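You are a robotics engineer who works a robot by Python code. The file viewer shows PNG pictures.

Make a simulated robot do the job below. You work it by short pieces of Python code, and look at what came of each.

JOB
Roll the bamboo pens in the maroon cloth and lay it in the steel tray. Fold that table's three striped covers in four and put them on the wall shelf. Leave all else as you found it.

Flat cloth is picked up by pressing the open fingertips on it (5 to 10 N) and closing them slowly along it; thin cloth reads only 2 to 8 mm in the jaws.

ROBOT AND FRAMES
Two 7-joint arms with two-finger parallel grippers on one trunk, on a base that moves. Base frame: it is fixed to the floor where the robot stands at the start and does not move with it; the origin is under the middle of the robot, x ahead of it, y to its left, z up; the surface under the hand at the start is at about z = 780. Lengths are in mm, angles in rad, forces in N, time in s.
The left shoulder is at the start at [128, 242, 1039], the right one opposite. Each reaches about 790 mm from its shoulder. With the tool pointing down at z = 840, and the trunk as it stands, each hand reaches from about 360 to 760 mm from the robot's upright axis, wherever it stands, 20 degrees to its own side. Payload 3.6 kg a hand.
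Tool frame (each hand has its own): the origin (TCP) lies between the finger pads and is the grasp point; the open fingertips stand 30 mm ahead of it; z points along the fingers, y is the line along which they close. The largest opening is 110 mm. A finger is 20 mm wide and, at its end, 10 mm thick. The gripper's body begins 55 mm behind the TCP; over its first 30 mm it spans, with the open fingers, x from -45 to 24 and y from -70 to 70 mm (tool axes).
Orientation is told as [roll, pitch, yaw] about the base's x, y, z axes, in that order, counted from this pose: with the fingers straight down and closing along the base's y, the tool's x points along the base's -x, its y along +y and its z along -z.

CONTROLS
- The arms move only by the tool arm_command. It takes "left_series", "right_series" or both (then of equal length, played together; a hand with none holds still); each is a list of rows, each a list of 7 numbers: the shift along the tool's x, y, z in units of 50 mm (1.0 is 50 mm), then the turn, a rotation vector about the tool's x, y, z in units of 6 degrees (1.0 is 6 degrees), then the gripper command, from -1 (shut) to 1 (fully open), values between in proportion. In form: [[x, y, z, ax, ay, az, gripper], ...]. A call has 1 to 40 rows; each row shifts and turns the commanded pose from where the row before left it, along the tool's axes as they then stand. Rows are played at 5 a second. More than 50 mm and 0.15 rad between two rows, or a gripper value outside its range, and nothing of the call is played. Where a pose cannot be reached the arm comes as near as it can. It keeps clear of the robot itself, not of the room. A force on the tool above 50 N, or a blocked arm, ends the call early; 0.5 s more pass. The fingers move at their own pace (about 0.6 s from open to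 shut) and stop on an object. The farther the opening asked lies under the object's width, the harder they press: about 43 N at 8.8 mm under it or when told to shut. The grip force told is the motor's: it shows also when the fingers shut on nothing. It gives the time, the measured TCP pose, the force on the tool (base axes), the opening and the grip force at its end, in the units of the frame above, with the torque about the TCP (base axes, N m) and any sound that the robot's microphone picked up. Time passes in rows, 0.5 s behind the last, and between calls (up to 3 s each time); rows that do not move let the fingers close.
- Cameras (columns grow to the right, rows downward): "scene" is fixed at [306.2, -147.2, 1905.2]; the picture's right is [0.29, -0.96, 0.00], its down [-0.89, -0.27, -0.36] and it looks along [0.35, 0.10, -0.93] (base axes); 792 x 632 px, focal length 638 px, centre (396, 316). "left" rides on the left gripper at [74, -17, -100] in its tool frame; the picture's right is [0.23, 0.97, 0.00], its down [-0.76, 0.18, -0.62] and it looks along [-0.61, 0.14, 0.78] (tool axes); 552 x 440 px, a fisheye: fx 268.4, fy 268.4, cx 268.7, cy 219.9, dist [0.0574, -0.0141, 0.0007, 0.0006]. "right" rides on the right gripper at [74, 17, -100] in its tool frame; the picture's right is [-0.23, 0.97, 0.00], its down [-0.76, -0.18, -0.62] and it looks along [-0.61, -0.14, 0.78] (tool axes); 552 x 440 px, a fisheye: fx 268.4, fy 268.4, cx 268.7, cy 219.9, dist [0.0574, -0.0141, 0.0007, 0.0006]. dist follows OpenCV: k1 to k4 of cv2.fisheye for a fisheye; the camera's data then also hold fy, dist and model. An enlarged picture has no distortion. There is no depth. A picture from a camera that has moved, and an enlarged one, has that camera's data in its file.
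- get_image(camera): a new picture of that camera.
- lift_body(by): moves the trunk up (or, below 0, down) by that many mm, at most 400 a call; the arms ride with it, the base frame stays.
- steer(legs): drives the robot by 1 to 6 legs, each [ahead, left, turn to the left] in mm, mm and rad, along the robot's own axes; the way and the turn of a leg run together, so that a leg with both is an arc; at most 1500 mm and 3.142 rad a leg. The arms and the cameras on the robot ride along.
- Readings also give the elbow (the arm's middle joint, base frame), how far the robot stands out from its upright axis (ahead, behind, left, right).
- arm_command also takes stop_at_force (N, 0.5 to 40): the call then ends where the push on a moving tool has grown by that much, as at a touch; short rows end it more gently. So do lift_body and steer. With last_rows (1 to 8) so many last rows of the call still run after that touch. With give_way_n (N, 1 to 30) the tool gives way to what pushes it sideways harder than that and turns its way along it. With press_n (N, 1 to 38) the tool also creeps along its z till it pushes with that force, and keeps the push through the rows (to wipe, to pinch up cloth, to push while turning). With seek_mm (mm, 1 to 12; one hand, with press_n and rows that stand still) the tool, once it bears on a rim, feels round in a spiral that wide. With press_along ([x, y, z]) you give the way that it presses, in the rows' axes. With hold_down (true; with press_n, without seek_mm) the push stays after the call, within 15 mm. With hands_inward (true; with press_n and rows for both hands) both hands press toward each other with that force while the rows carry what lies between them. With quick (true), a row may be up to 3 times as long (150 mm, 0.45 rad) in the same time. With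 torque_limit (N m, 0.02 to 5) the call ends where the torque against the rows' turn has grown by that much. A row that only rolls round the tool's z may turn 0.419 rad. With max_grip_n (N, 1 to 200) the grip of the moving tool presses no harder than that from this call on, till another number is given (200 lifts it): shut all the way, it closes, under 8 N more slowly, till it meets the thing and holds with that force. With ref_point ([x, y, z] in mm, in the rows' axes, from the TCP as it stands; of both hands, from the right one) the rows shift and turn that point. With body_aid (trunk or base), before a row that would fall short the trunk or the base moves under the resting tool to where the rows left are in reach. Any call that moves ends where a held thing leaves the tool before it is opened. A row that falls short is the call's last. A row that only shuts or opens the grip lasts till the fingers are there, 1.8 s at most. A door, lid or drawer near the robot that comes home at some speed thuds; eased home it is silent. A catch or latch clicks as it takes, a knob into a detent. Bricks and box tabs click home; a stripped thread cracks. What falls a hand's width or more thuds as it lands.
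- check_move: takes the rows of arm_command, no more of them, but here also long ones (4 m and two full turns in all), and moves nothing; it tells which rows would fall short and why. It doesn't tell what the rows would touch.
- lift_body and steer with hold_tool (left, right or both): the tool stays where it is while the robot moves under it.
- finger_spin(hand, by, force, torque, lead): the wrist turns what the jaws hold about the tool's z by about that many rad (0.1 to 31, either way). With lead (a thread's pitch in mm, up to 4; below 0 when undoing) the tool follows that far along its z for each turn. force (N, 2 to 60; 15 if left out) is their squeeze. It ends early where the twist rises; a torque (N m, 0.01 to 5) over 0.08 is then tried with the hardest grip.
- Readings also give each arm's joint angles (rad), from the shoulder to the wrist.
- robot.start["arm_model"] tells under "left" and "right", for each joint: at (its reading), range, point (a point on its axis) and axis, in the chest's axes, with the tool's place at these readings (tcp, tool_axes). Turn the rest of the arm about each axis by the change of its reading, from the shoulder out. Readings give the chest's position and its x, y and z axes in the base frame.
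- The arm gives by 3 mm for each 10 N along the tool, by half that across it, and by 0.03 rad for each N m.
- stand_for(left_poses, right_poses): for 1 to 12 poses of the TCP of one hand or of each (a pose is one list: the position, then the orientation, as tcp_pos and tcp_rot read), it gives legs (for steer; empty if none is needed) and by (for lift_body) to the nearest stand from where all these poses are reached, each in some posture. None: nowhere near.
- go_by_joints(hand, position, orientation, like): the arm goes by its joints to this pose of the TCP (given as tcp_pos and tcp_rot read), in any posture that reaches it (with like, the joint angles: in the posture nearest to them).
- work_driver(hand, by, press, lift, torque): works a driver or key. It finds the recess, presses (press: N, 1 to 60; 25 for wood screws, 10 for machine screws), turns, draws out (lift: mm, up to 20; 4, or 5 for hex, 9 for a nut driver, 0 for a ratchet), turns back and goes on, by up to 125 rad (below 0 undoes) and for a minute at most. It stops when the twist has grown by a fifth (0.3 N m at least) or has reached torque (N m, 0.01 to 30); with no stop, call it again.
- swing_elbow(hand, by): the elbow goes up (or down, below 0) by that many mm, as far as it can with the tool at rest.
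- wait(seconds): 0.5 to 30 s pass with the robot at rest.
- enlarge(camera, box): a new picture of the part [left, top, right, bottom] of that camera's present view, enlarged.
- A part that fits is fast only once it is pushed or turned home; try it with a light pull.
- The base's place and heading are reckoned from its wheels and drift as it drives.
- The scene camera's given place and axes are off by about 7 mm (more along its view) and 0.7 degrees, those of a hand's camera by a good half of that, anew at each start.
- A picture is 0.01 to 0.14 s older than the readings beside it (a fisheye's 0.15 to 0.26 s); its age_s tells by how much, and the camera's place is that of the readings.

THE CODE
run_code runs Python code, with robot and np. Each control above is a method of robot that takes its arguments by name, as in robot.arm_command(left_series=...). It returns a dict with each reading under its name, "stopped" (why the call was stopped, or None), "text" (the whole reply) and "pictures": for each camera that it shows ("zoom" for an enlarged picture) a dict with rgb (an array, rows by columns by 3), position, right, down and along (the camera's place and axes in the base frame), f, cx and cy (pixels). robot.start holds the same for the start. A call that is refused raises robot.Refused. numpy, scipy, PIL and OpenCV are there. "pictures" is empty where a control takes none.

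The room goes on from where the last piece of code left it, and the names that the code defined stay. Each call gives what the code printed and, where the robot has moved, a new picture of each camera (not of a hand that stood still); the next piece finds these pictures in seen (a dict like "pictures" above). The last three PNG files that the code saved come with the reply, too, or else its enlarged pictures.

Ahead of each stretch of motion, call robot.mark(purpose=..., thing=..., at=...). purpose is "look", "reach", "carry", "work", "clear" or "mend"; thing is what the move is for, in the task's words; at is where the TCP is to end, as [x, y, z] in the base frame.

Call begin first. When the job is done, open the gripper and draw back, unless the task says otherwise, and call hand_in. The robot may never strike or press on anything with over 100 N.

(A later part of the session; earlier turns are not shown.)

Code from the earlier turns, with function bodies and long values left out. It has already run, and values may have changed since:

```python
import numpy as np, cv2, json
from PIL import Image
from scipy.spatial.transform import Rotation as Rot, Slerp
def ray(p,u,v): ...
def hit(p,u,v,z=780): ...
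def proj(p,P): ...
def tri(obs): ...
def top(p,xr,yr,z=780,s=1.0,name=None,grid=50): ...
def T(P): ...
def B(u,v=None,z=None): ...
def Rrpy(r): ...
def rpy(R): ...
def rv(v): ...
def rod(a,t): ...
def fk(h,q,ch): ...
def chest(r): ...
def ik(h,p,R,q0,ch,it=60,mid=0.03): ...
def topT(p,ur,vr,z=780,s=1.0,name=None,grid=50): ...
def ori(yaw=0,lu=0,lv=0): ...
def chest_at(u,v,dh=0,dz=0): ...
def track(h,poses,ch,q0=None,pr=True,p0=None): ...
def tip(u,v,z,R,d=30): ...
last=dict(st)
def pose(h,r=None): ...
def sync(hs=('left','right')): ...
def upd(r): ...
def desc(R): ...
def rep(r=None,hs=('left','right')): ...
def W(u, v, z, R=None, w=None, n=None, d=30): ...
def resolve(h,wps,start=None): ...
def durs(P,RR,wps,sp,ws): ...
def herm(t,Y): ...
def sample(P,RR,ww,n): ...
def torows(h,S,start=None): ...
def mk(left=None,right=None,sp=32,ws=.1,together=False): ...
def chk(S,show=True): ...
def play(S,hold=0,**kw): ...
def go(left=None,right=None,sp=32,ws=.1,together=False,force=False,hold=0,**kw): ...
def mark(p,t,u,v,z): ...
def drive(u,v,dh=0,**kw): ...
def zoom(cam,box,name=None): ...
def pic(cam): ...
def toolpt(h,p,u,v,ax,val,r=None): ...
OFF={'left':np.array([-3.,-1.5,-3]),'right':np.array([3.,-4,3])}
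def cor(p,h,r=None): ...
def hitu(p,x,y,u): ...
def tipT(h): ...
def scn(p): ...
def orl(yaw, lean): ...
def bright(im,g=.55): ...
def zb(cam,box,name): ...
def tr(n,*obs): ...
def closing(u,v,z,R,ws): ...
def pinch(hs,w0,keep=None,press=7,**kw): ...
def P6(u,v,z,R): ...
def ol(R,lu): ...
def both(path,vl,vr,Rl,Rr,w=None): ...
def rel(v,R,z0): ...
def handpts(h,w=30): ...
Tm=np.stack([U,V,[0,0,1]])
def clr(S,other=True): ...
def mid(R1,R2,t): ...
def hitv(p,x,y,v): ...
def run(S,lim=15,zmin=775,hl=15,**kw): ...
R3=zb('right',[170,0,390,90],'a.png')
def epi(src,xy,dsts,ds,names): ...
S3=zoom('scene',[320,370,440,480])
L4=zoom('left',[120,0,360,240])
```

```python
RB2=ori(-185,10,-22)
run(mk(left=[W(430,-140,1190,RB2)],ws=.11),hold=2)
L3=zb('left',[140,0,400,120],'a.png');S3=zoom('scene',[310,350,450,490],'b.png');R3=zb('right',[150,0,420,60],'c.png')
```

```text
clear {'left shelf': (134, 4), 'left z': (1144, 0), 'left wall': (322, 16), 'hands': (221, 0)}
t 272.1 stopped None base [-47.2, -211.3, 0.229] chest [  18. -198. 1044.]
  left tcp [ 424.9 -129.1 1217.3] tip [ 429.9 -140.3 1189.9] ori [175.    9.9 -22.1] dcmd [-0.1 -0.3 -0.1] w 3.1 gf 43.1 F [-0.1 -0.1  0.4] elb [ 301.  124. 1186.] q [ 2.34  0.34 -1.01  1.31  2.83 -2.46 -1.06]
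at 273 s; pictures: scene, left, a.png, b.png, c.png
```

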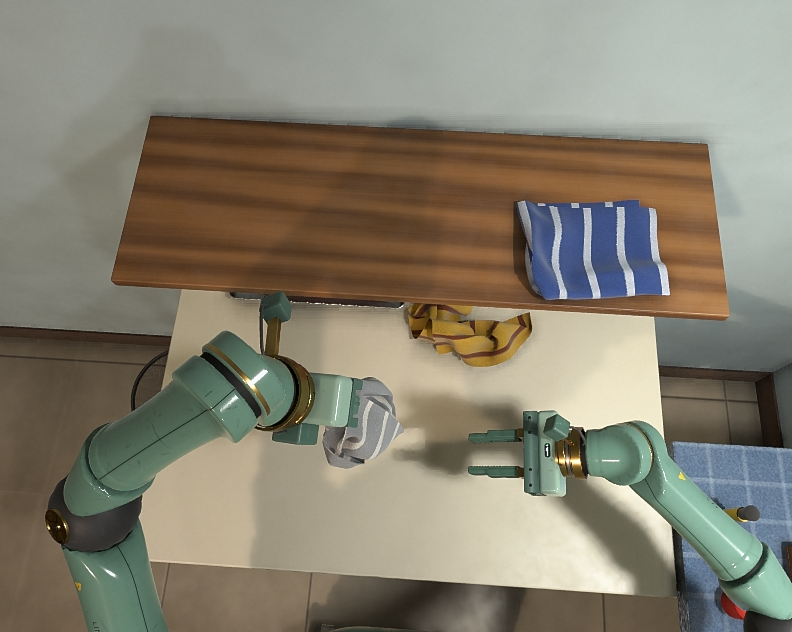

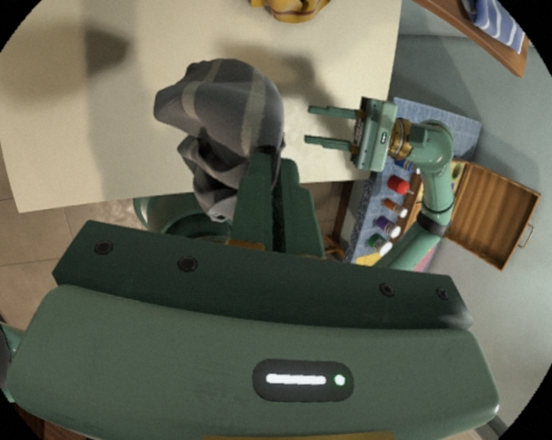

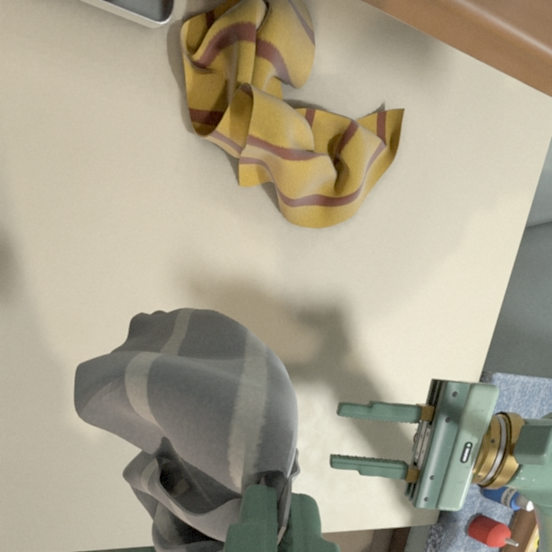

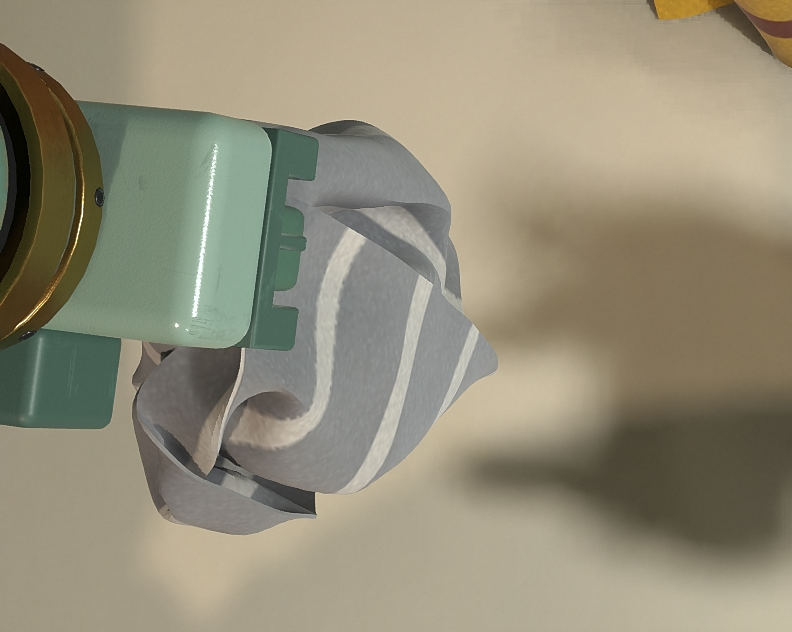

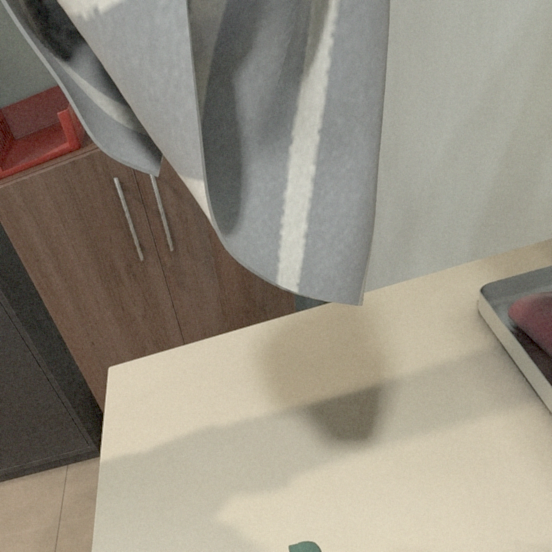

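```python
print(R3['f'])
L4=zoom('left',[130,30,310,230])
epi(cor(R3,'right'),[(363,305),(160,176),(290,290)],[scn(S3),cor(L4,'left')],list(range(200,340,20)),['a.png','b.png'])
R5=zb('right',[100,0,460,10],'c.png')
tr('B',(cor(R3,'right'),160,176),(scn(S3),316,517))
```

```text
395.3
0 [(200, [481.0, -210.0, 990.0]), (240, [491.0, -175.0, 973.0]), (280, [500.0, -141.0, 955.0]), (320, [510.0, -106.0, 937.0])]
1 [(200, [418.0, -189.0, 1033.0]), (240, [415.0, -150.0, 1024.0]), (280, [412.0, -111.0, 1016.0]), (320, [409.0, -72.0, 1007.0])]
2 [(200, [456.0, -201.0, 998.0]), (240, [460.0, -165.0, 982.0]), (280, [465.0, -129.0, 966.0]), (320, [469.0, -92.0, 950.0])]
B [ 397.1 -141.2 1019.5] [17.4 17.4]
at 273 s; pictures: a.png, b.png, c.png
```

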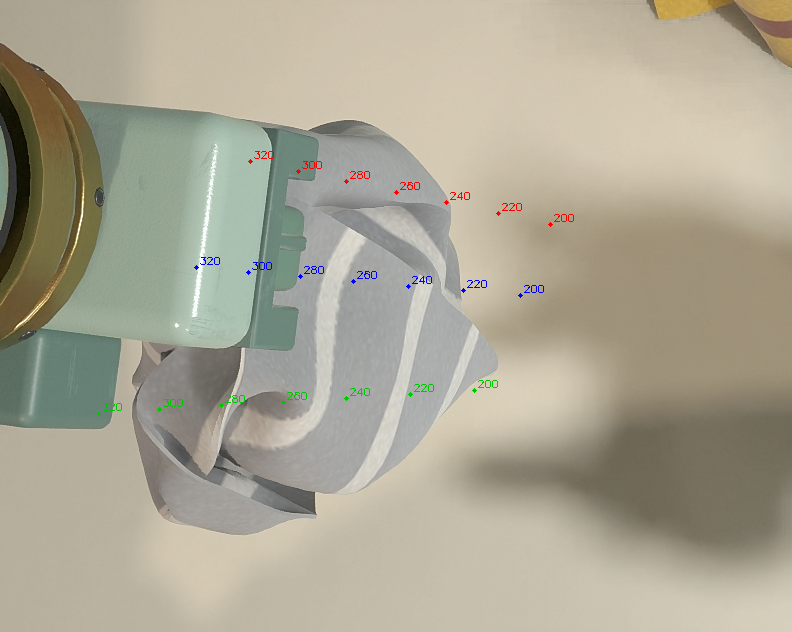

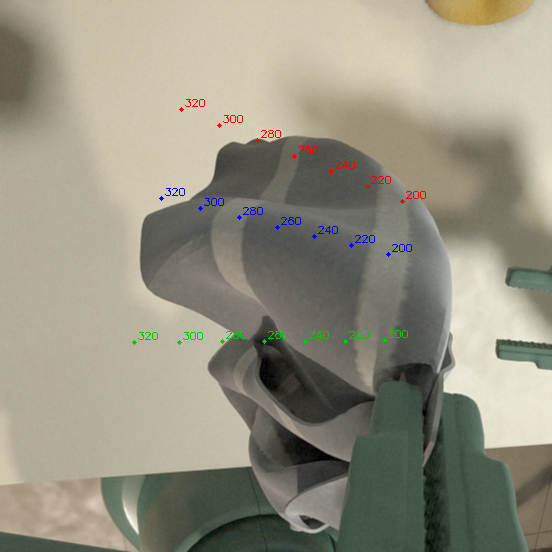

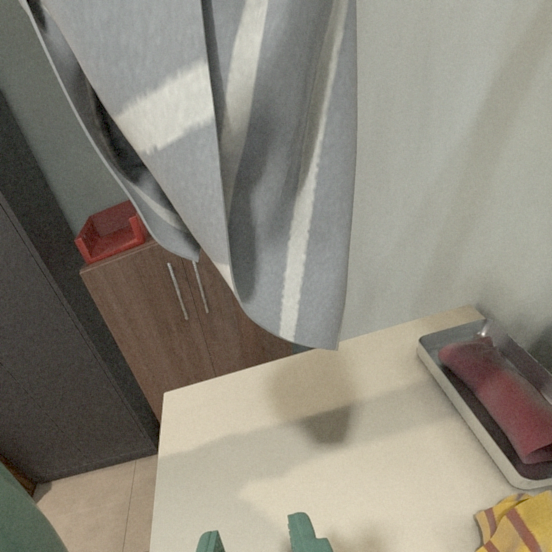

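```python
def rz(R,a): return rv([0,0,np.radians(a)])@R
RB3=rz(RB2,-65);RC2=rz(ori(-90,0,72),25)
S=mk(left=[W(395,-140,1195,RB3)],right=[W(450,-290,995,RC2,w=40)],ws=.11,together=True)
clr(S);ok=chk(S)
for h in S: track(h,[(s[0],s[1]) for s in [S[h][-1]]],chest(last),last[h+'_joint angles'])
if ok:
    run(S,hold=2)
    L3=zb('left',[140,0,400,260],'a.png');S3=zoom('scene',[310,370,470,510],'b.png');R6=zb('right',[140,0,420,160],'c.png')
```

```text
clear {'left shelf': (143, 0), 'left z': (1185, 1), 'left wall': (311, 5), 'right shelf': (2, 12), 'right z': (947, 0), 'right wall': (232, 12), 'hands': (230, 5)}
check 13 rows: left hand would fall short: row 4, 5, 6, 7, 8, 9, 10, 11 (row 4: joint 5 at its end (1 is at the shoulder); short by 3.0 mm and 0.087 rad; another posture of the arm reaches the last pose; with body_aid the robot looks for a place from which the rows are in reach)
left [ 403. -131. 1222.] q [ 2.35  0.41 -1.23  1.1   2.84 -2.25 -2.39] err 90 0.39 w207 elb [ 315.  126. 1156.] wr [ 468.   -5. 1364.]
right [ 462. -316. 1004.] q [ 1.75  0.71 -1.27  1.35 -1.04  1.76 -1.88] err 0 0.00 w0 elb [ 291. -621. 1013.] wr [ 538. -480. 1063.]
at 273 s; pictures: scene
```

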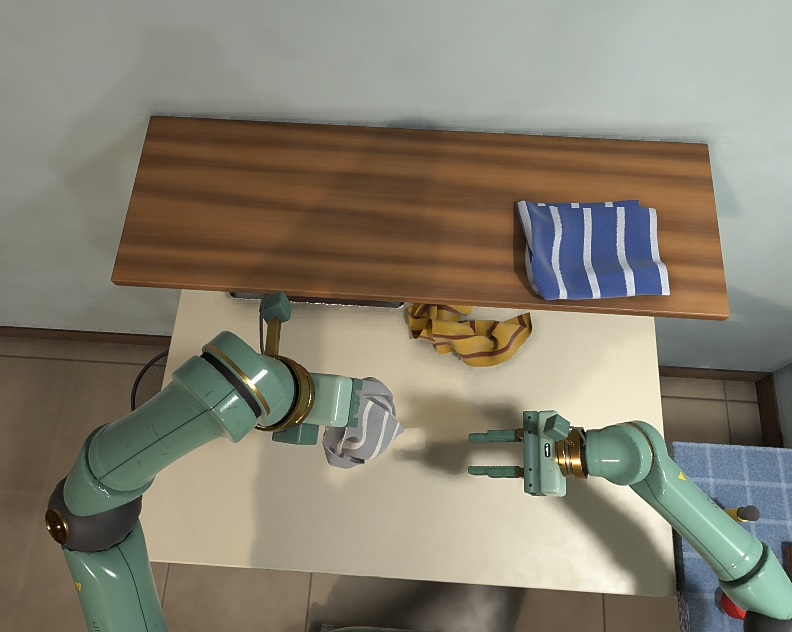

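```python
RC2=rz(ori(-90,0,74),20)
for RB3,z in [(ori(-250,0,-24),1170),(ori(-250,5,-22),1170),(ori(-250,9,-22),1175)]:
    S=mk(left=[W(400,-140,z,RB3)],right=[W(435,-290,965,RC2,w=40)],ws=.11,together=True)
    clr(S);ok=chk(S)
    track('left',[(s[0],s[1]) for s in [S['left'][-1]]],chest(last),last['left_joint angles'])
    if ok: break
if ok:
    run(S,hold=2)
    L3=zb('left',[140,0,400,260],'a.png');S3=zoom('scene',[310,370,470,510],'b.png');R6=zb('right',[140,0,420,160],'c.png')
```

```text
clear {'left shelf': (142, 0), 'left z': (1165, 12), 'left wall': (321, 2), 'right shelf': (50, 12), 'right z': (945, 10), 'right wall': (265, 12), 'hands': (234, 5)}
check 13 rows: left hand would fall short: row 7, 8, 9, 10, 12 (row 7: joint 5 at its end (1 is at the shoulder); short by 5.0 mm and 0.14 rad; another posture of the arm reaches the last pose; with body_aid the robot looks for a place from which the rows are in reach)
left [ 400. -128. 1197.] q [ 2.38  0.48 -1.21  1.39  2.84 -2.13 -2.39] err 22 0.11 w54 elb [ 311.  142. 1152.] wr [ 404.  -32. 1364.]
clear {'left shelf': (142, 0), 'left z': (1166, 12), 'left wall': (322, 2), 'right shelf': (50, 12), 'right z': (945, 10), 'right wall': (265, 12), 'hands': (234, 5)}
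check 13 rows: left hand would fall short: row 9 (row 9: joint 5 at its end (1 is at the shoulder); short by 4.0 mm and 0.122 rad; another posture of the arm reaches the last pose; with body_aid the robot looks for a place from which the rows are in reach)
left [ 397. -129. 1198.] q [ 2.42  0.45 -1.22  1.45  2.84 -2.17 -2.34] err 7 0.04 w19 elb [ 296.  147. 1180.] wr [ 381.  -55. 1370.]
clear {'left shelf': (142, 0), 'left z': (1171, 12), 'left wall': (322, 0), 'right shelf': (50, 12), 'right z': (945, 10), 'right wall': (265, 12), 'hands': (234, 4)}
check 13 rows: every row is in reach
left [ 395. -129. 1202.] q [ 2.33  0.41 -1.04  1.47  2.84 -2.36 -2.16] err 0 0.00 w0 elb [ 296.  144. 1182.] wr [ 366.  -58. 1376.]
clear {'left shelf': (142, 0), 'left z': (1171, 12), 'left wall': (322, 0), 'right shelf': (50, 12), 'right z': (945, 10), 'right wall': (265, 12), 'hands': (234, 4)}
t 275.9 stopped None base [-47.2, -211.3, 0.229] chest [  18. -198. 1043.]
  left tcp [ 395.8 -128.4 1202.4] tip [ 400.3 -139.5 1174.9] ori [110.2   9.  -21.7] dcmd [ 0.3  0.4 -0.1] w 3.1 gf 43.3 F [-0.2 -0.1  0.1] elb [ 297.  142. 1179.] q [ 2.33  0.39 -1.02  1.47  2.85 -2.4  -2.12]
  right tcp [ 445.  -317.4  973.4] tip [ 435.1 -290.4  965.1] ori [-70.  -25.4  69.4] dcmd [ 0.1 -0.3  0.1] w 39.7 gf 0.1 F [-0.6 -0.1  0.2] elb [ 267. -645.  988.] q [ 1.63  0.81 -1.23  1.53 -0.98  1.55 -1.78]
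at 277 s; pictures: scene, right, left, a.png, b.png, c.png
```

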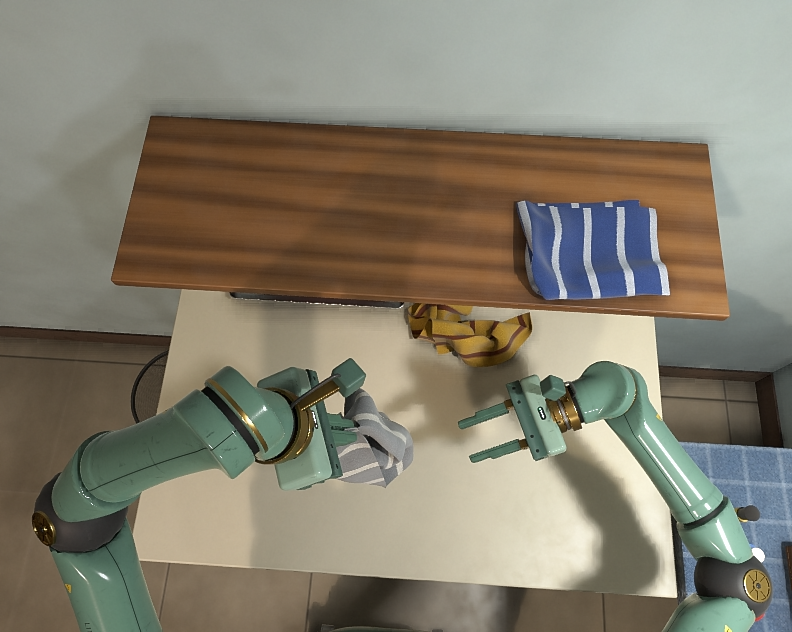

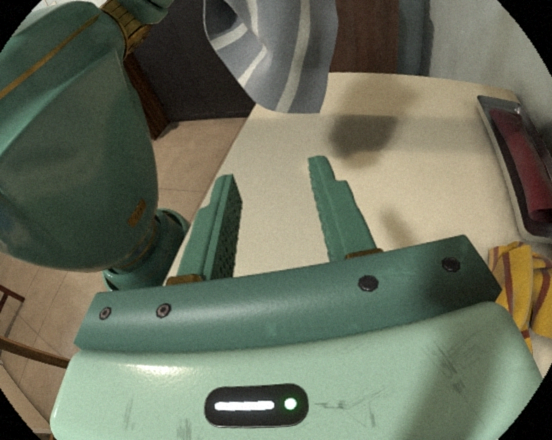

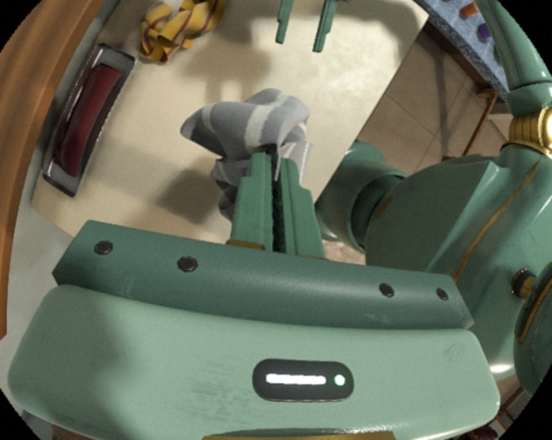

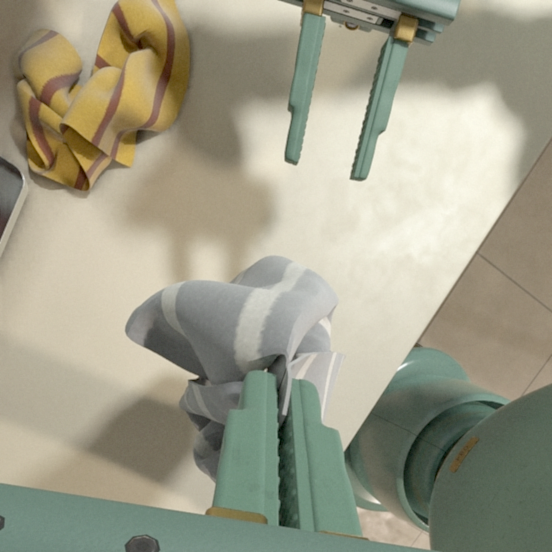

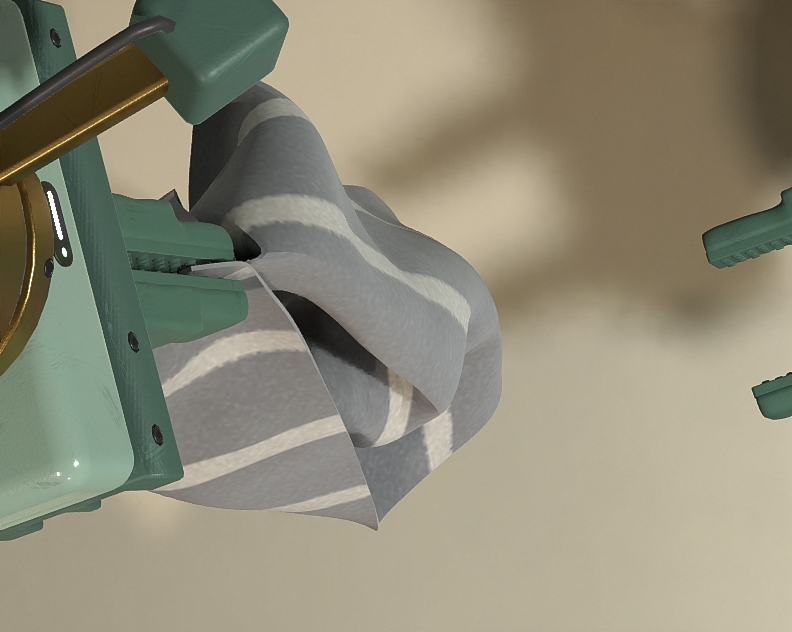

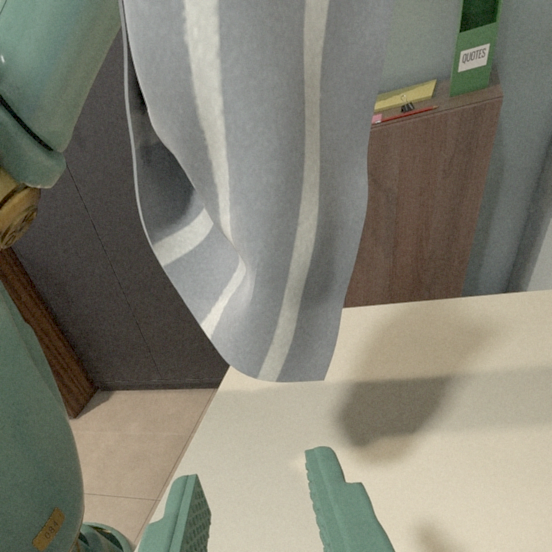

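```python
L4=zoom('left',[160,60,340,230])
epi(cor(R6,'right'),[(326,380),(270,380),(350,260),(370,140)],[scn(S3),cor(L4,'left')],list(range(160,300,20)),['a.png','b.png'])
R7=zb('right',[240,40,350,130],'c.png')
```

```text
0 [(160, [455.0, -251.0, 985.0]), (200, [448.0, -218.0, 963.0]), (240, [441.0, -185.0, 941.0]), (280, [435.0, -153.0, 919.0])]
1 [(160, [434.0, -254.0, 988.0]), (200, [422.0, -223.0, 967.0]), (240, [410.0, -191.0, 946.0]), (280, [398.0, -160.0, 924.0])]
2 [(160, [462.0, -233.0, 1017.0]), (200, [457.0, -196.0, 1003.0]), (240, [451.0, -159.0, 989.0]), (280, [446.0, -122.0, 975.0])]
3 [(160, [466.0, -225.0, 1043.0]), (200, [462.0, -186.0, 1035.0]), (240, [458.0, -147.0, 1028.0]), (280, [454.0, -108.0, 1020.0])]
at 277 s; pictures: a.png, b.png, c.png
```

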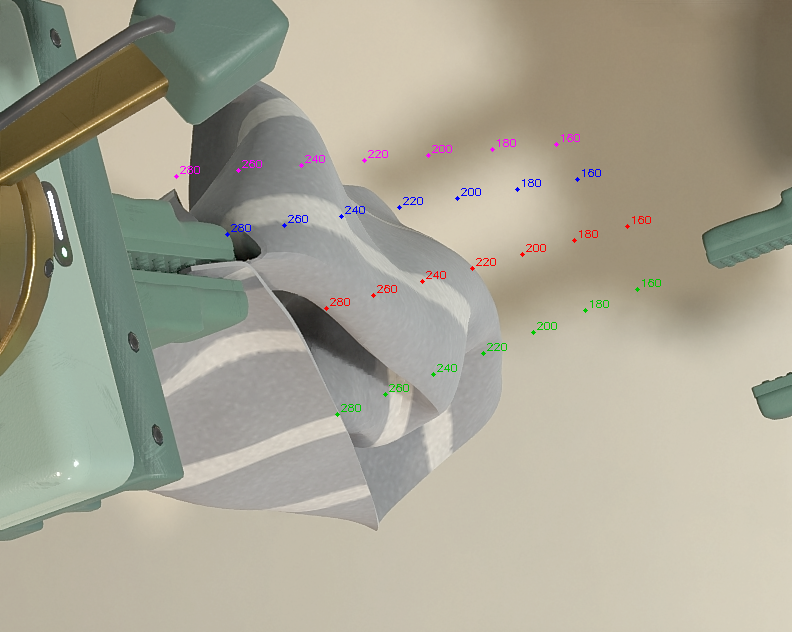

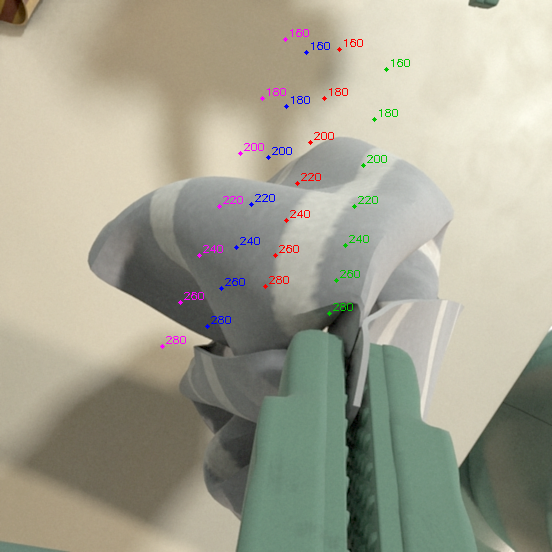

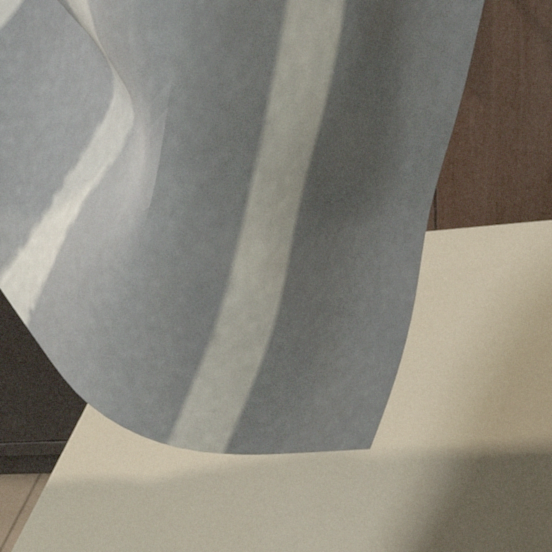

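```python
mark('reach','grey striped cover',452,-260,966)
pL0=pose('left')[0].copy()
for a in (50,45,40):
    RC3=rz(ori(-90,0,76),a)
    t=np.array([381,-185,945])-75*(Tm@RC3[:,2])
    S=mk(left=[W(340,-140,1175,RB3)],right=[W(*t,RC3,w=44)],ws=.1,sp=14,together=True)
    clr(S);ok=chk(S)
    track('right',[(s[0],s[1]) for s in [S['right'][-1]]]+[tip(370,-172,945,RC3)],chest(last),last['right_joint angles'])
    if ok: break
print(robot.start['arm_model']['right'])
```

```text
clear {'left shelf': (170, 0), 'left z': (1171, 7), 'left wall': (388, 0), 'right shelf': (25, 7), 'right z': (940, 6), 'right wall': (165, 7), 'hands': (227, 5)}
check 8 rows: left hand would fall short: row 5, 7 (row 5: joint 5 at its end (1 is at the shoulder); short by 12.0 mm and 0.0 rad; another posture of the arm reaches the last pose; with body_aid the robot looks for a place from which the rows are in reach)
right [ 459. -250.  970.] q [ 1.8   0.29 -1.47  0.88 -1.25  2.37 -2.52] err 0 0.00 w0 elb [ 343. -502. 1016.] wr [ 600. -369. 1016.]
right [ 392. -191.  952.] q [ 1.67  0.35 -1.34  1.29 -1.09  1.89 -2.08] err 0 0.00 w0 elb [ 334. -518.  979.] wr [ 534. -309.  998.]
clear {'left shelf': (171, 0), 'left z': (1171, 6), 'left wall': (389, 0), 'right shelf': (32, 6), 'right z': (940, 5), 'right wall': (182, 6), 'hands': (229, 5)}
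check 7 rows: left hand would fall short: row 4, 6 (row 4: joint 5 at its end (1 is at the shoulder); short by 6.0 mm and 0.0 rad; another posture of the arm reaches the last pose; with body_aid the robot looks for a place from which the rows are in reach)
right [ 453. -257.  970.] q [ 1.75  0.4  -1.39  1.04 -1.16  2.16 -2.3 ] err 0 0.00 w0 elb [ 334. -534. 1005.] wr [ 583. -387. 1016.]
right [ 391. -193.  952.] q [ 1.64  0.41 -1.32  1.38 -1.05  1.75 -1.97] err 0 0.00 w0 elb [ 328. -537.  974.] wr [ 521. -323.  998.]
clear {'left shelf': (171, 0), 'left z': (1171, 6), 'left wall': (389, 0), 'right shelf': (41, 6), 'right z': (940, 5), 'right wall': (201, 6), 'hands': (229, 5)}
check 7 rows: left hand would fall short: row 4, 6 (row 4: joint 5 at its end (1 is at the shoulder); short by 6.0 mm and 0.0 rad; another posture of the arm reaches the last pose; with body_aid the robot looks for a place from which the rows are in reach)
right [ 446. -263.  970.] q [ 1.71  0.49 -1.33  1.19 -1.09  1.98 -2.14] err 0 0.00 w0 elb [ 323. -561.  996.] wr [ 565. -404. 1016.]
right [ 389. -194.  952.] q [ 1.61  0.47 -1.29  1.48 -1.02  1.61 -1.86] err 0 0.00 w0 elb [ 320. -554.  969.] wr [ 507. -336.  998.]
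{'at': [2.25846, 0.74787, -1.46747, 2.27835, -1.79402, 2.03069, -2.2609], 'range': [[-1.15192, 2.96706], [-0.40143, 2.56563], [-2.56563, 2.56563], [0.03491, 2.51327], [-2.86234, 2.86234], [-2.86234, 2.86234], [-3.00197, 3.00197]], 'point': [[19.2, -173.7, 0.1], [19.2, -241.7, 0.1], [72.2, -305.4, 43.7], [209.2, -432.6, 160.3], [228.5, -342.1, 188.0], [224.4, -147.0, 204.5], [240.8, -146.8, 152.0]], 'axis': [[0.0, -1.0, 0.0], [0.6353, 0.0, -0.7723], [0.5662, -0.6801, 0.4658], [-0.6861, -0.0756, 0.7236], [-0.0208, 0.9962, 0.0844], [-0.4931, 0.5489, -0.675], [0.2972, 0.0041, -0.9548]], 'slides': [False, False, False, False, False, False, False], 'tcp': [280.9, -146.2, 23.1], 'tool_axes': [[-0.9548, -0.0065, -0.2972], [-0.0074, 1.0, 0.002], [0.2972, 0.0041, -0.9548]]}
at 277 s; pictures: scene
```

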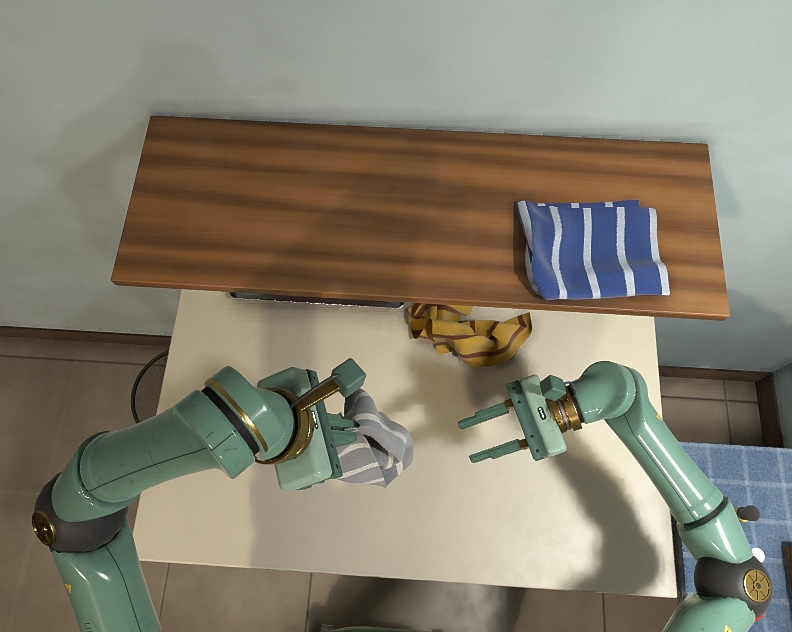

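```python
RC3=rz(ori(-90,0,76),50)
dl=np.array([-60,-50,-15])
t=np.array([441,-185,945])+dl-70*(Tm@RC3[:,2])
S=mk(left=[W(*(np.array([400,-140,1175])+dl),RB3)],right=[W(*t,RC3,w=44)],ws=.1,sp=16,together=True)
clr(S);ok=chk(S)
track('right',[(s[0],s[1]) for s in [S['right'][-1]]],chest(last),last['right_joint angles'])
if ok:
    run(S,hold=2)
    L3=zb('left',[140,0,400,260],'a.png');S3=zoom('scene',[340,410,540,560],'b.png');R8=zb('right',[160,0,400,200],'c.png')
```

```text
clear {'left shelf': (170, 0), 'left z': (1156, 7), 'left wall': (388, 0), 'right shelf': (40, 5), 'right z': (924, 7), 'right wall': (169, 7), 'hands': (224, 5)}
check 8 rows: every row is in reach
right [ 455. -297.  954.] q [ 1.78  0.41 -1.49  0.94 -1.3   2.44 -2.62] err 0 0.00 w0 elb [ 334. -536. 1010.] wr [ 597. -416. 1000.]
clear {'left shelf': (170, 0), 'left z': (1156, 7), 'left wall': (388, 0), 'right shelf': (40, 5), 'right z': (924, 7), 'right wall': (169, 7), 'hands': (224, 5)}
t 278.7 stopped None base [-47.2, -211.3, 0.229] chest [  18. -198. 1043.]
  left tcp [ 336.4 -179.3 1187.6] tip [ 340.9 -190.6 1160.2] ori [109.8   8.9 -22.3] dcmd [ 1.  -0.5  0.1] w 3.1 gf 43.1 F [-0.1 -0.3  0.1] elb [ 301.  122. 1185.] q [ 2.33  0.33 -1.    1.66  2.79 -2.24 -1.98]
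  right tcp [ 455.9 -297.6  954. ] tip [ 433.6 -278.9  946.8] ori [-40.1 -58.4  48.8] dcmd [ 0.6 -0.2 -0.2] w 43.7 gf 0.1 F [-0.4 -0.1  0.2] elb [ 333. -536. 1009.] q [ 1.78  0.41 -1.49  0.94 -1.31  2.45 -2.62]
at 279 s; pictures: scene, right, left, a.png, b.png, c.png
```

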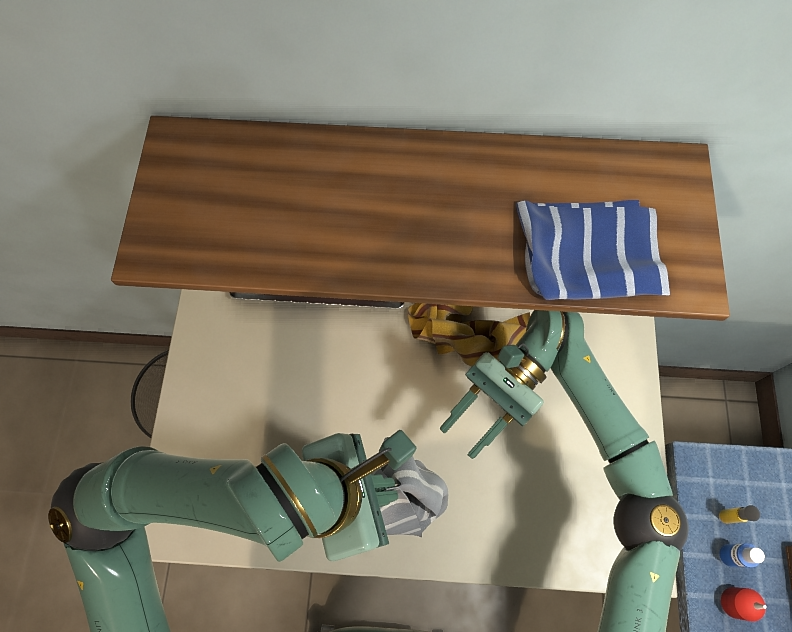

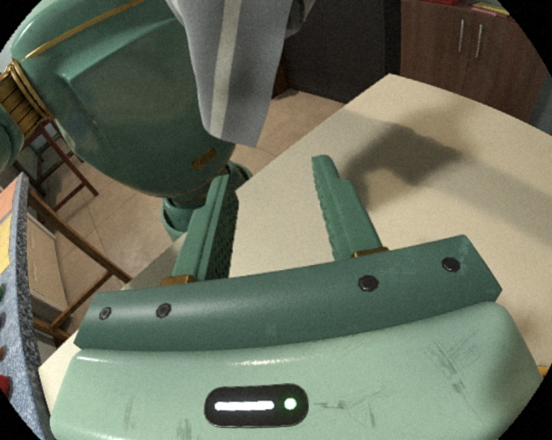

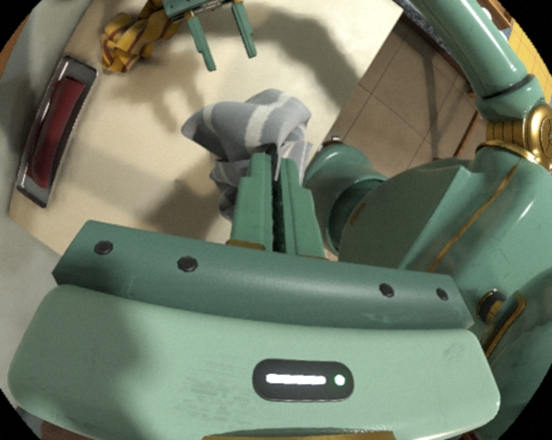

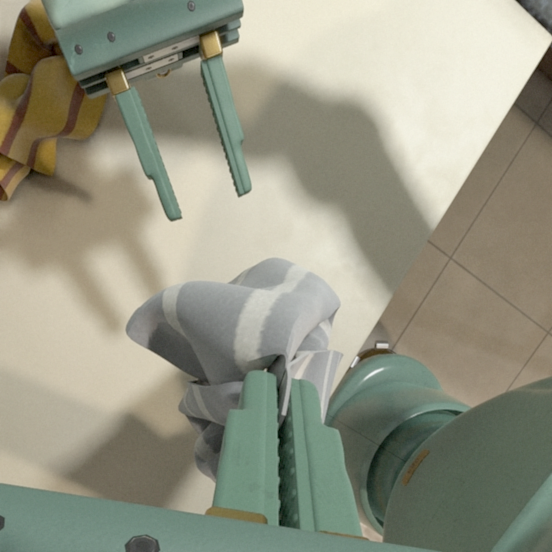

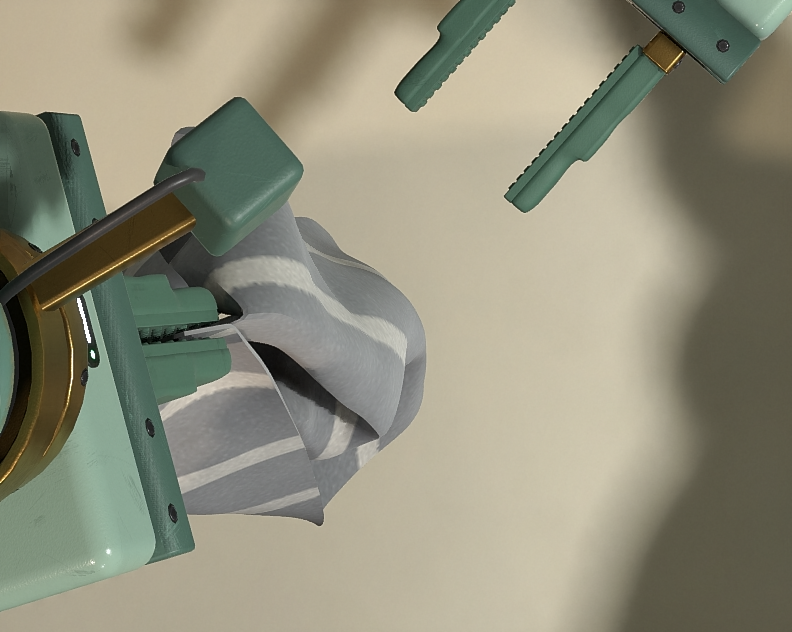

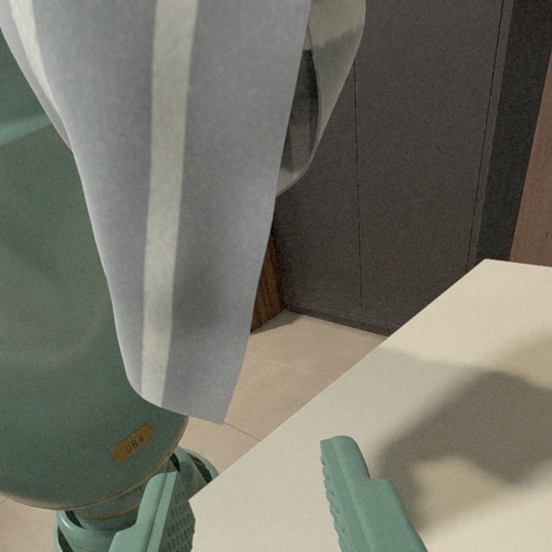

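```python
R9=zb('right',[195,70,305,160],'a.png')
r7=cor(R7,'right');r7['position']=np.array(R7['position'])+rz(ori(-90,0,74),20)@OFF['right']+(pose('left')[0]-pL0)
r8=cor(R8,'right')
tr('D',(r7,371,448),(r8,223,424))
tr('s in',(r7,226,453),(r8,164,408))
tr('s out',(r7,171,443),(r8,141,399))
# edge points by epipolar match
def onpoly(src,xy,dst,poly):
    o=np.array(src['position']);d=ray(src,*xy);d/=np.linalg.norm(d);best=None
    poly=np.array(poly,float);pp=np.concatenate([np.linspace(a,b,60) for a,b in zip(poly[:-1],poly[1:])])
    ts=np.arange(60,700,.5);q=proj(dst,o+d*ts[:,None]);e=np.linalg.norm(q[:,None]-pp[None],axis=2).min(1);i=e.argmin()
    return T(o+d*ts[i]).round(1),round(e[i],1)
edge=[(223,424),(242,368),(252,310),(268,240),(288,130),(311,0)]
for xy in [(371,448),(398,370),(415,295),(428,225),(457,110),(484,0)]: print(onpoly(r7,xy,r8,edge))
se=[(164,408),(171,340),(175,260),(183,160),(199,0)]
for xy in [(226,453),(270,340),(292,250),(315,130),(343,0)]: print('s',onpoly(r7,xy,r8,se))
```

```text
D [ 385.6 -256.3  938.6] [0.7 0.7]
s in [ 364.2 -268.5  946.7] [0.8 0.8]
s out [ 357.  -273.2  951.9] [0.9 0.9]
(array([ 385.1, -255.2,  938.6]), np.float64(0.2))
(array([ 389.4, -250.3,  949.5]), np.float64(0.4))
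(array([ 391.5, -244.3,  958.5]), np.float64(0.3))
(array([ 393.2, -240.7,  967.3]), np.float64(0.1))
(array([ 397.1, -236.4,  980.9]), np.float64(0.4))
(array([ 400.1, -231.4,  992.2]), np.float64(0.3))
s (array([ 363.6, -267.5,  946.9]), np.float64(0.6))
s (array([ 372.8, -264.3,  963.9]), np.float64(0.6))
s (array([ 376.8, -260.7,  975.2]), np.float64(0.3))
s (array([ 380.8, -256.6,  988.7]), np.float64(0.1))
s (array([ 384.9, -252.6, 1001.6]), np.float64(0.5))
at 279 s; pictures: a.png
```

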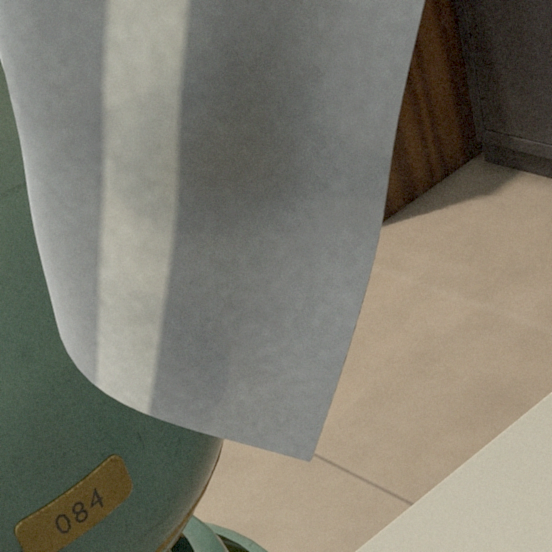

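```python
def ikq(h,pose_,q0=None,ch=None):
    q=np.array(last[h+'_joint angles'] if q0 is None else q0,float);ch=ch or chest(last)
    p,R,_,_=fk(h,q,ch);pt,Rt=pose_
    w=Rot.from_matrix(Rt@R.T).as_rotvec();n=int(max(np.linalg.norm(pt-p)/25,np.linalg.norm(w)/.1))+1
    for i in range(1,n+1): q,ep,er,P=ik(h,p+(pt-p)*i/n,rv(w*i/n)@R,q,ch)
    return q,ep+300*er,T(P[3]).round()
tl=tipT('left');D0=np.array([385.5,-256,938.6])-tl;print(tl,D0)
for (u,v,z) in [(360,-150,1110),(360,-120,1100),(340,-170,1110),(380,-120,1100)]:
  for rot in (-35,-45):
    RL=rz(RB3,rot);q,e,el=ikq('left',tip(u,v,z,RL))
    c,s=np.cos(np.radians(rot)),np.sin(np.radians(rot));D=np.array([u+c*D0[0]-s*D0[1],v+s*D0[0]+c*D0[1],z+D0[2]])
    out=[]
    for a in (60,70):
        RR=rz(ori(-90,0,82),a);t=D+[0,0,14]-30*(Tm@RR[:,2]);q2,e2,el2=ikq('right',tip(*t,RR));out.append((a,np.round(q2[3:],2).tolist(),round(e2),el2.tolist()))
    print((u,v,z),rot,np.round(q[4:],2),round(e),D.round(),out)
```

```text
[ 340.9  -190.62 1160.2 ] [  44.6   -65.38 -221.6 ]
(360, -150, 1110) -35 [ 2.84 -2.11 -2.82] 24 [ 359. -229.  888.] [(60, [1.02, -1.3, 2.45, -2.69], 0, [335.0, -513.0, 975.0]), (70, [0.91, -1.57, 2.77, -2.98], 21, [343.0, -479.0, 981.0])]
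(360, -150, 1110) -45 [ 2.84 -2.14 -2.98] 49 [ 345. -228.  888.] [(60, [1.12, -1.25, 2.35, -2.58], 0, [330.0, -525.0, 969.0]), (70, [0.94, -1.57, 2.76, -2.98], 6, [342.0, -480.0, 978.0])]
(360, -120, 1100) -35 [ 2.84 -2.07 -2.9 ] 31 [ 359. -199.  878.] [(60, [0.95, -1.29, 2.41, -2.66], 0, [339.0, -487.0, 968.0]), (70, [0.82, -1.57, 2.75, -2.98], 20, [344.0, -450.0, 975.0])]
(360, -120, 1100) -45 [ 2.84 -2.17 -2.98] 57 [ 345. -198.  878.] [(60, [1.06, -1.25, 2.31, -2.56], 0, [335.0, -500.0, 962.0]), (70, [0.85, -1.57, 2.74, -2.98], 5, [343.0, -451.0, 973.0])]
(340, -170, 1110) -35 [ 2.84 -2.09 -2.75] 16 [ 339. -249.  888.] [(60, [1.19, -1.25, 2.36, -2.59], 0, [324.0, -546.0, 969.0]), (70, [1.02, -1.57, 2.76, -2.98], 3, [338.0, -502.0, 978.0])]
(340, -170, 1110) -45 [ 2.84 -2.11 -2.92] 41 [ 325. -248.  888.] [(60, [1.27, -1.22, 2.28, -2.51], 0, [318.0, -556.0, 964.0]), (70, [1.11, -1.41, 2.61, -2.86], 0, [336.0, -513.0, 982.0])]
(380, -120, 1100) -35 [ 2.84 -2.12 -2.92] 28 [ 379. -199.  878.] [(60, [0.76, -1.4, 2.61, -2.88], 0, [344.0, -461.0, 977.0]), (70, [0.78, -1.57, 2.75, -2.98], 42, [345.0, -447.0, 978.0])]
(380, -120, 1100) -45 [ 2.84 -2.23 -2.98] 55 [ 365. -198.  878.] [(60, [0.89, -1.32, 2.46, -2.72], 0, [341.0, -479.0, 971.0]), (70, [0.8, -1.57, 2.75, -2.98], 27, [344.0, -448.0, 976.0])]
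at 279 s; pictures: none, as the robot has not moved
```

```python
rot=-32;u,v,z=338,-180,1105
RB4=ol(rz(RB3,rot),3);RC4=rz(ori(-90,0,84),66)
c,s=np.cos(np.radians(rot)),np.sin(np.radians(rot));D=np.array([u+c*D0[0]-s*D0[1],v+s*D0[0]+c*D0[1],z+D0[2]]);print(D)
t=D+[0,0,12]-45*(Tm@RC4[:,2])
S=mk(left=[W(u,v,z,RB4)],right=[W(*t,RC4,w=44)],ws=.09,sp=16,together=True)
clr(S);ok=chk(S)
if ok:
    run(S,hold=2)
    L3=zb('left',[140,0,400,260],'a.png');S3=zoom('scene',[360,430,540,570],'b.png');R10=zb('right',[180,20,380,220],'c.png');R10c=cor(R10,'right')
```

```text
[ 341.18 -259.08  883.4 ]
clear {'left shelf': (176, 8), 'left z': (1100, 8), 'left wall': (431, 8), 'right shelf': (43, 0), 'right z': (864, 8), 'right wall': (169, 0), 'hands': (201, 8)}
check 9 rows: right hand would fall short: row 8 (row 8: joint 7 at its end (1 is at the shoulder); short by 7.0 mm and 0.035 rad; another posture of the arm reaches the last pose; with body_aid the robot looks for a place from which the rows are in reach)
at 279 s; pictures: scene
```

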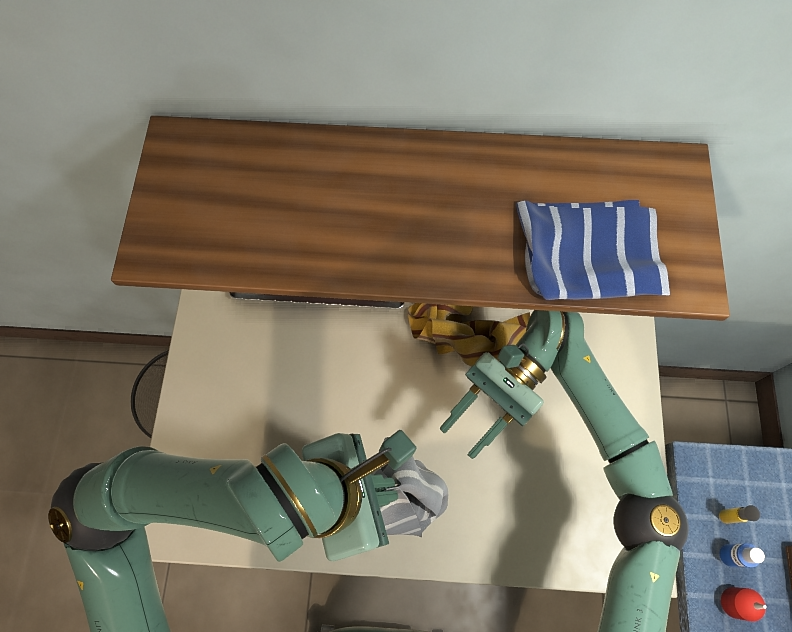

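```python
RC4=rz(ori(-90,0,84),67)@rv([0,0,np.radians(15)])
t=D+[0,0,12]-42*(Tm@RC4[:,2])
S=mk(left=[W(u,v,z,RB4)],right=[W(*t,RC4,w=44)],ws=.09,sp=16,together=True)
clr(S);ok=chk(S)
if ok:
    run(S,hold=2)
    L3=zb('left',[140,0,400,260],'a.png');S3=zoom('scene',[360,430,540,570],'b.png');R10=zb('right',[180,20,380,220],'c.png');R10c=cor(R10,'right')
```

```text
clear {'left shelf': (176, 8), 'left z': (1100, 8), 'left wall': (431, 8), 'right shelf': (43, 0), 'right z': (859, 8), 'right wall': (169, 0), 'hands': (202, 8)}
check 9 rows: every row is in reach
clear {'left shelf': (176, 8), 'left z': (1100, 8), 'left wall': (431, 8), 'right shelf': (43, 0), 'right z': (859, 8), 'right wall': (169, 0), 'hands': (202, 8)}
t 281.6 stopped None base [-47.2, -211.3, 0.229] chest [  18. -197. 1043.]
  left tcp [ 339.  -168.2 1132.3] tip [ 338.3 -180.1 1104.8] ori [ 77.3  -1.4 -23.4] dcmd [ 0.4 -0.1 -0.2] w 2.9 gf 43.5 F [-0.4  0.1  0.4] elb [ 331.  121. 1113.] q [ 2.07  0.32 -0.86  1.75  2.85 -2.37 -2.41]
  right tcp [ 407.6 -286.8  902.7] tip [ 380.2 -275.2  899.6] ori [-37.8 -77.3  32.9] dcmd [ 0.5  0.2 -0.2] w 43.7 gf 0.0 F [-0.4  0.1  0.3] elb [ 339. -505.  991.] q [ 1.74  0.3  -1.73  0.94 -1.49  2.82 -2.9 ]
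at 283 s; pictures: scene, right, left, a.png, b.png, c.png
```

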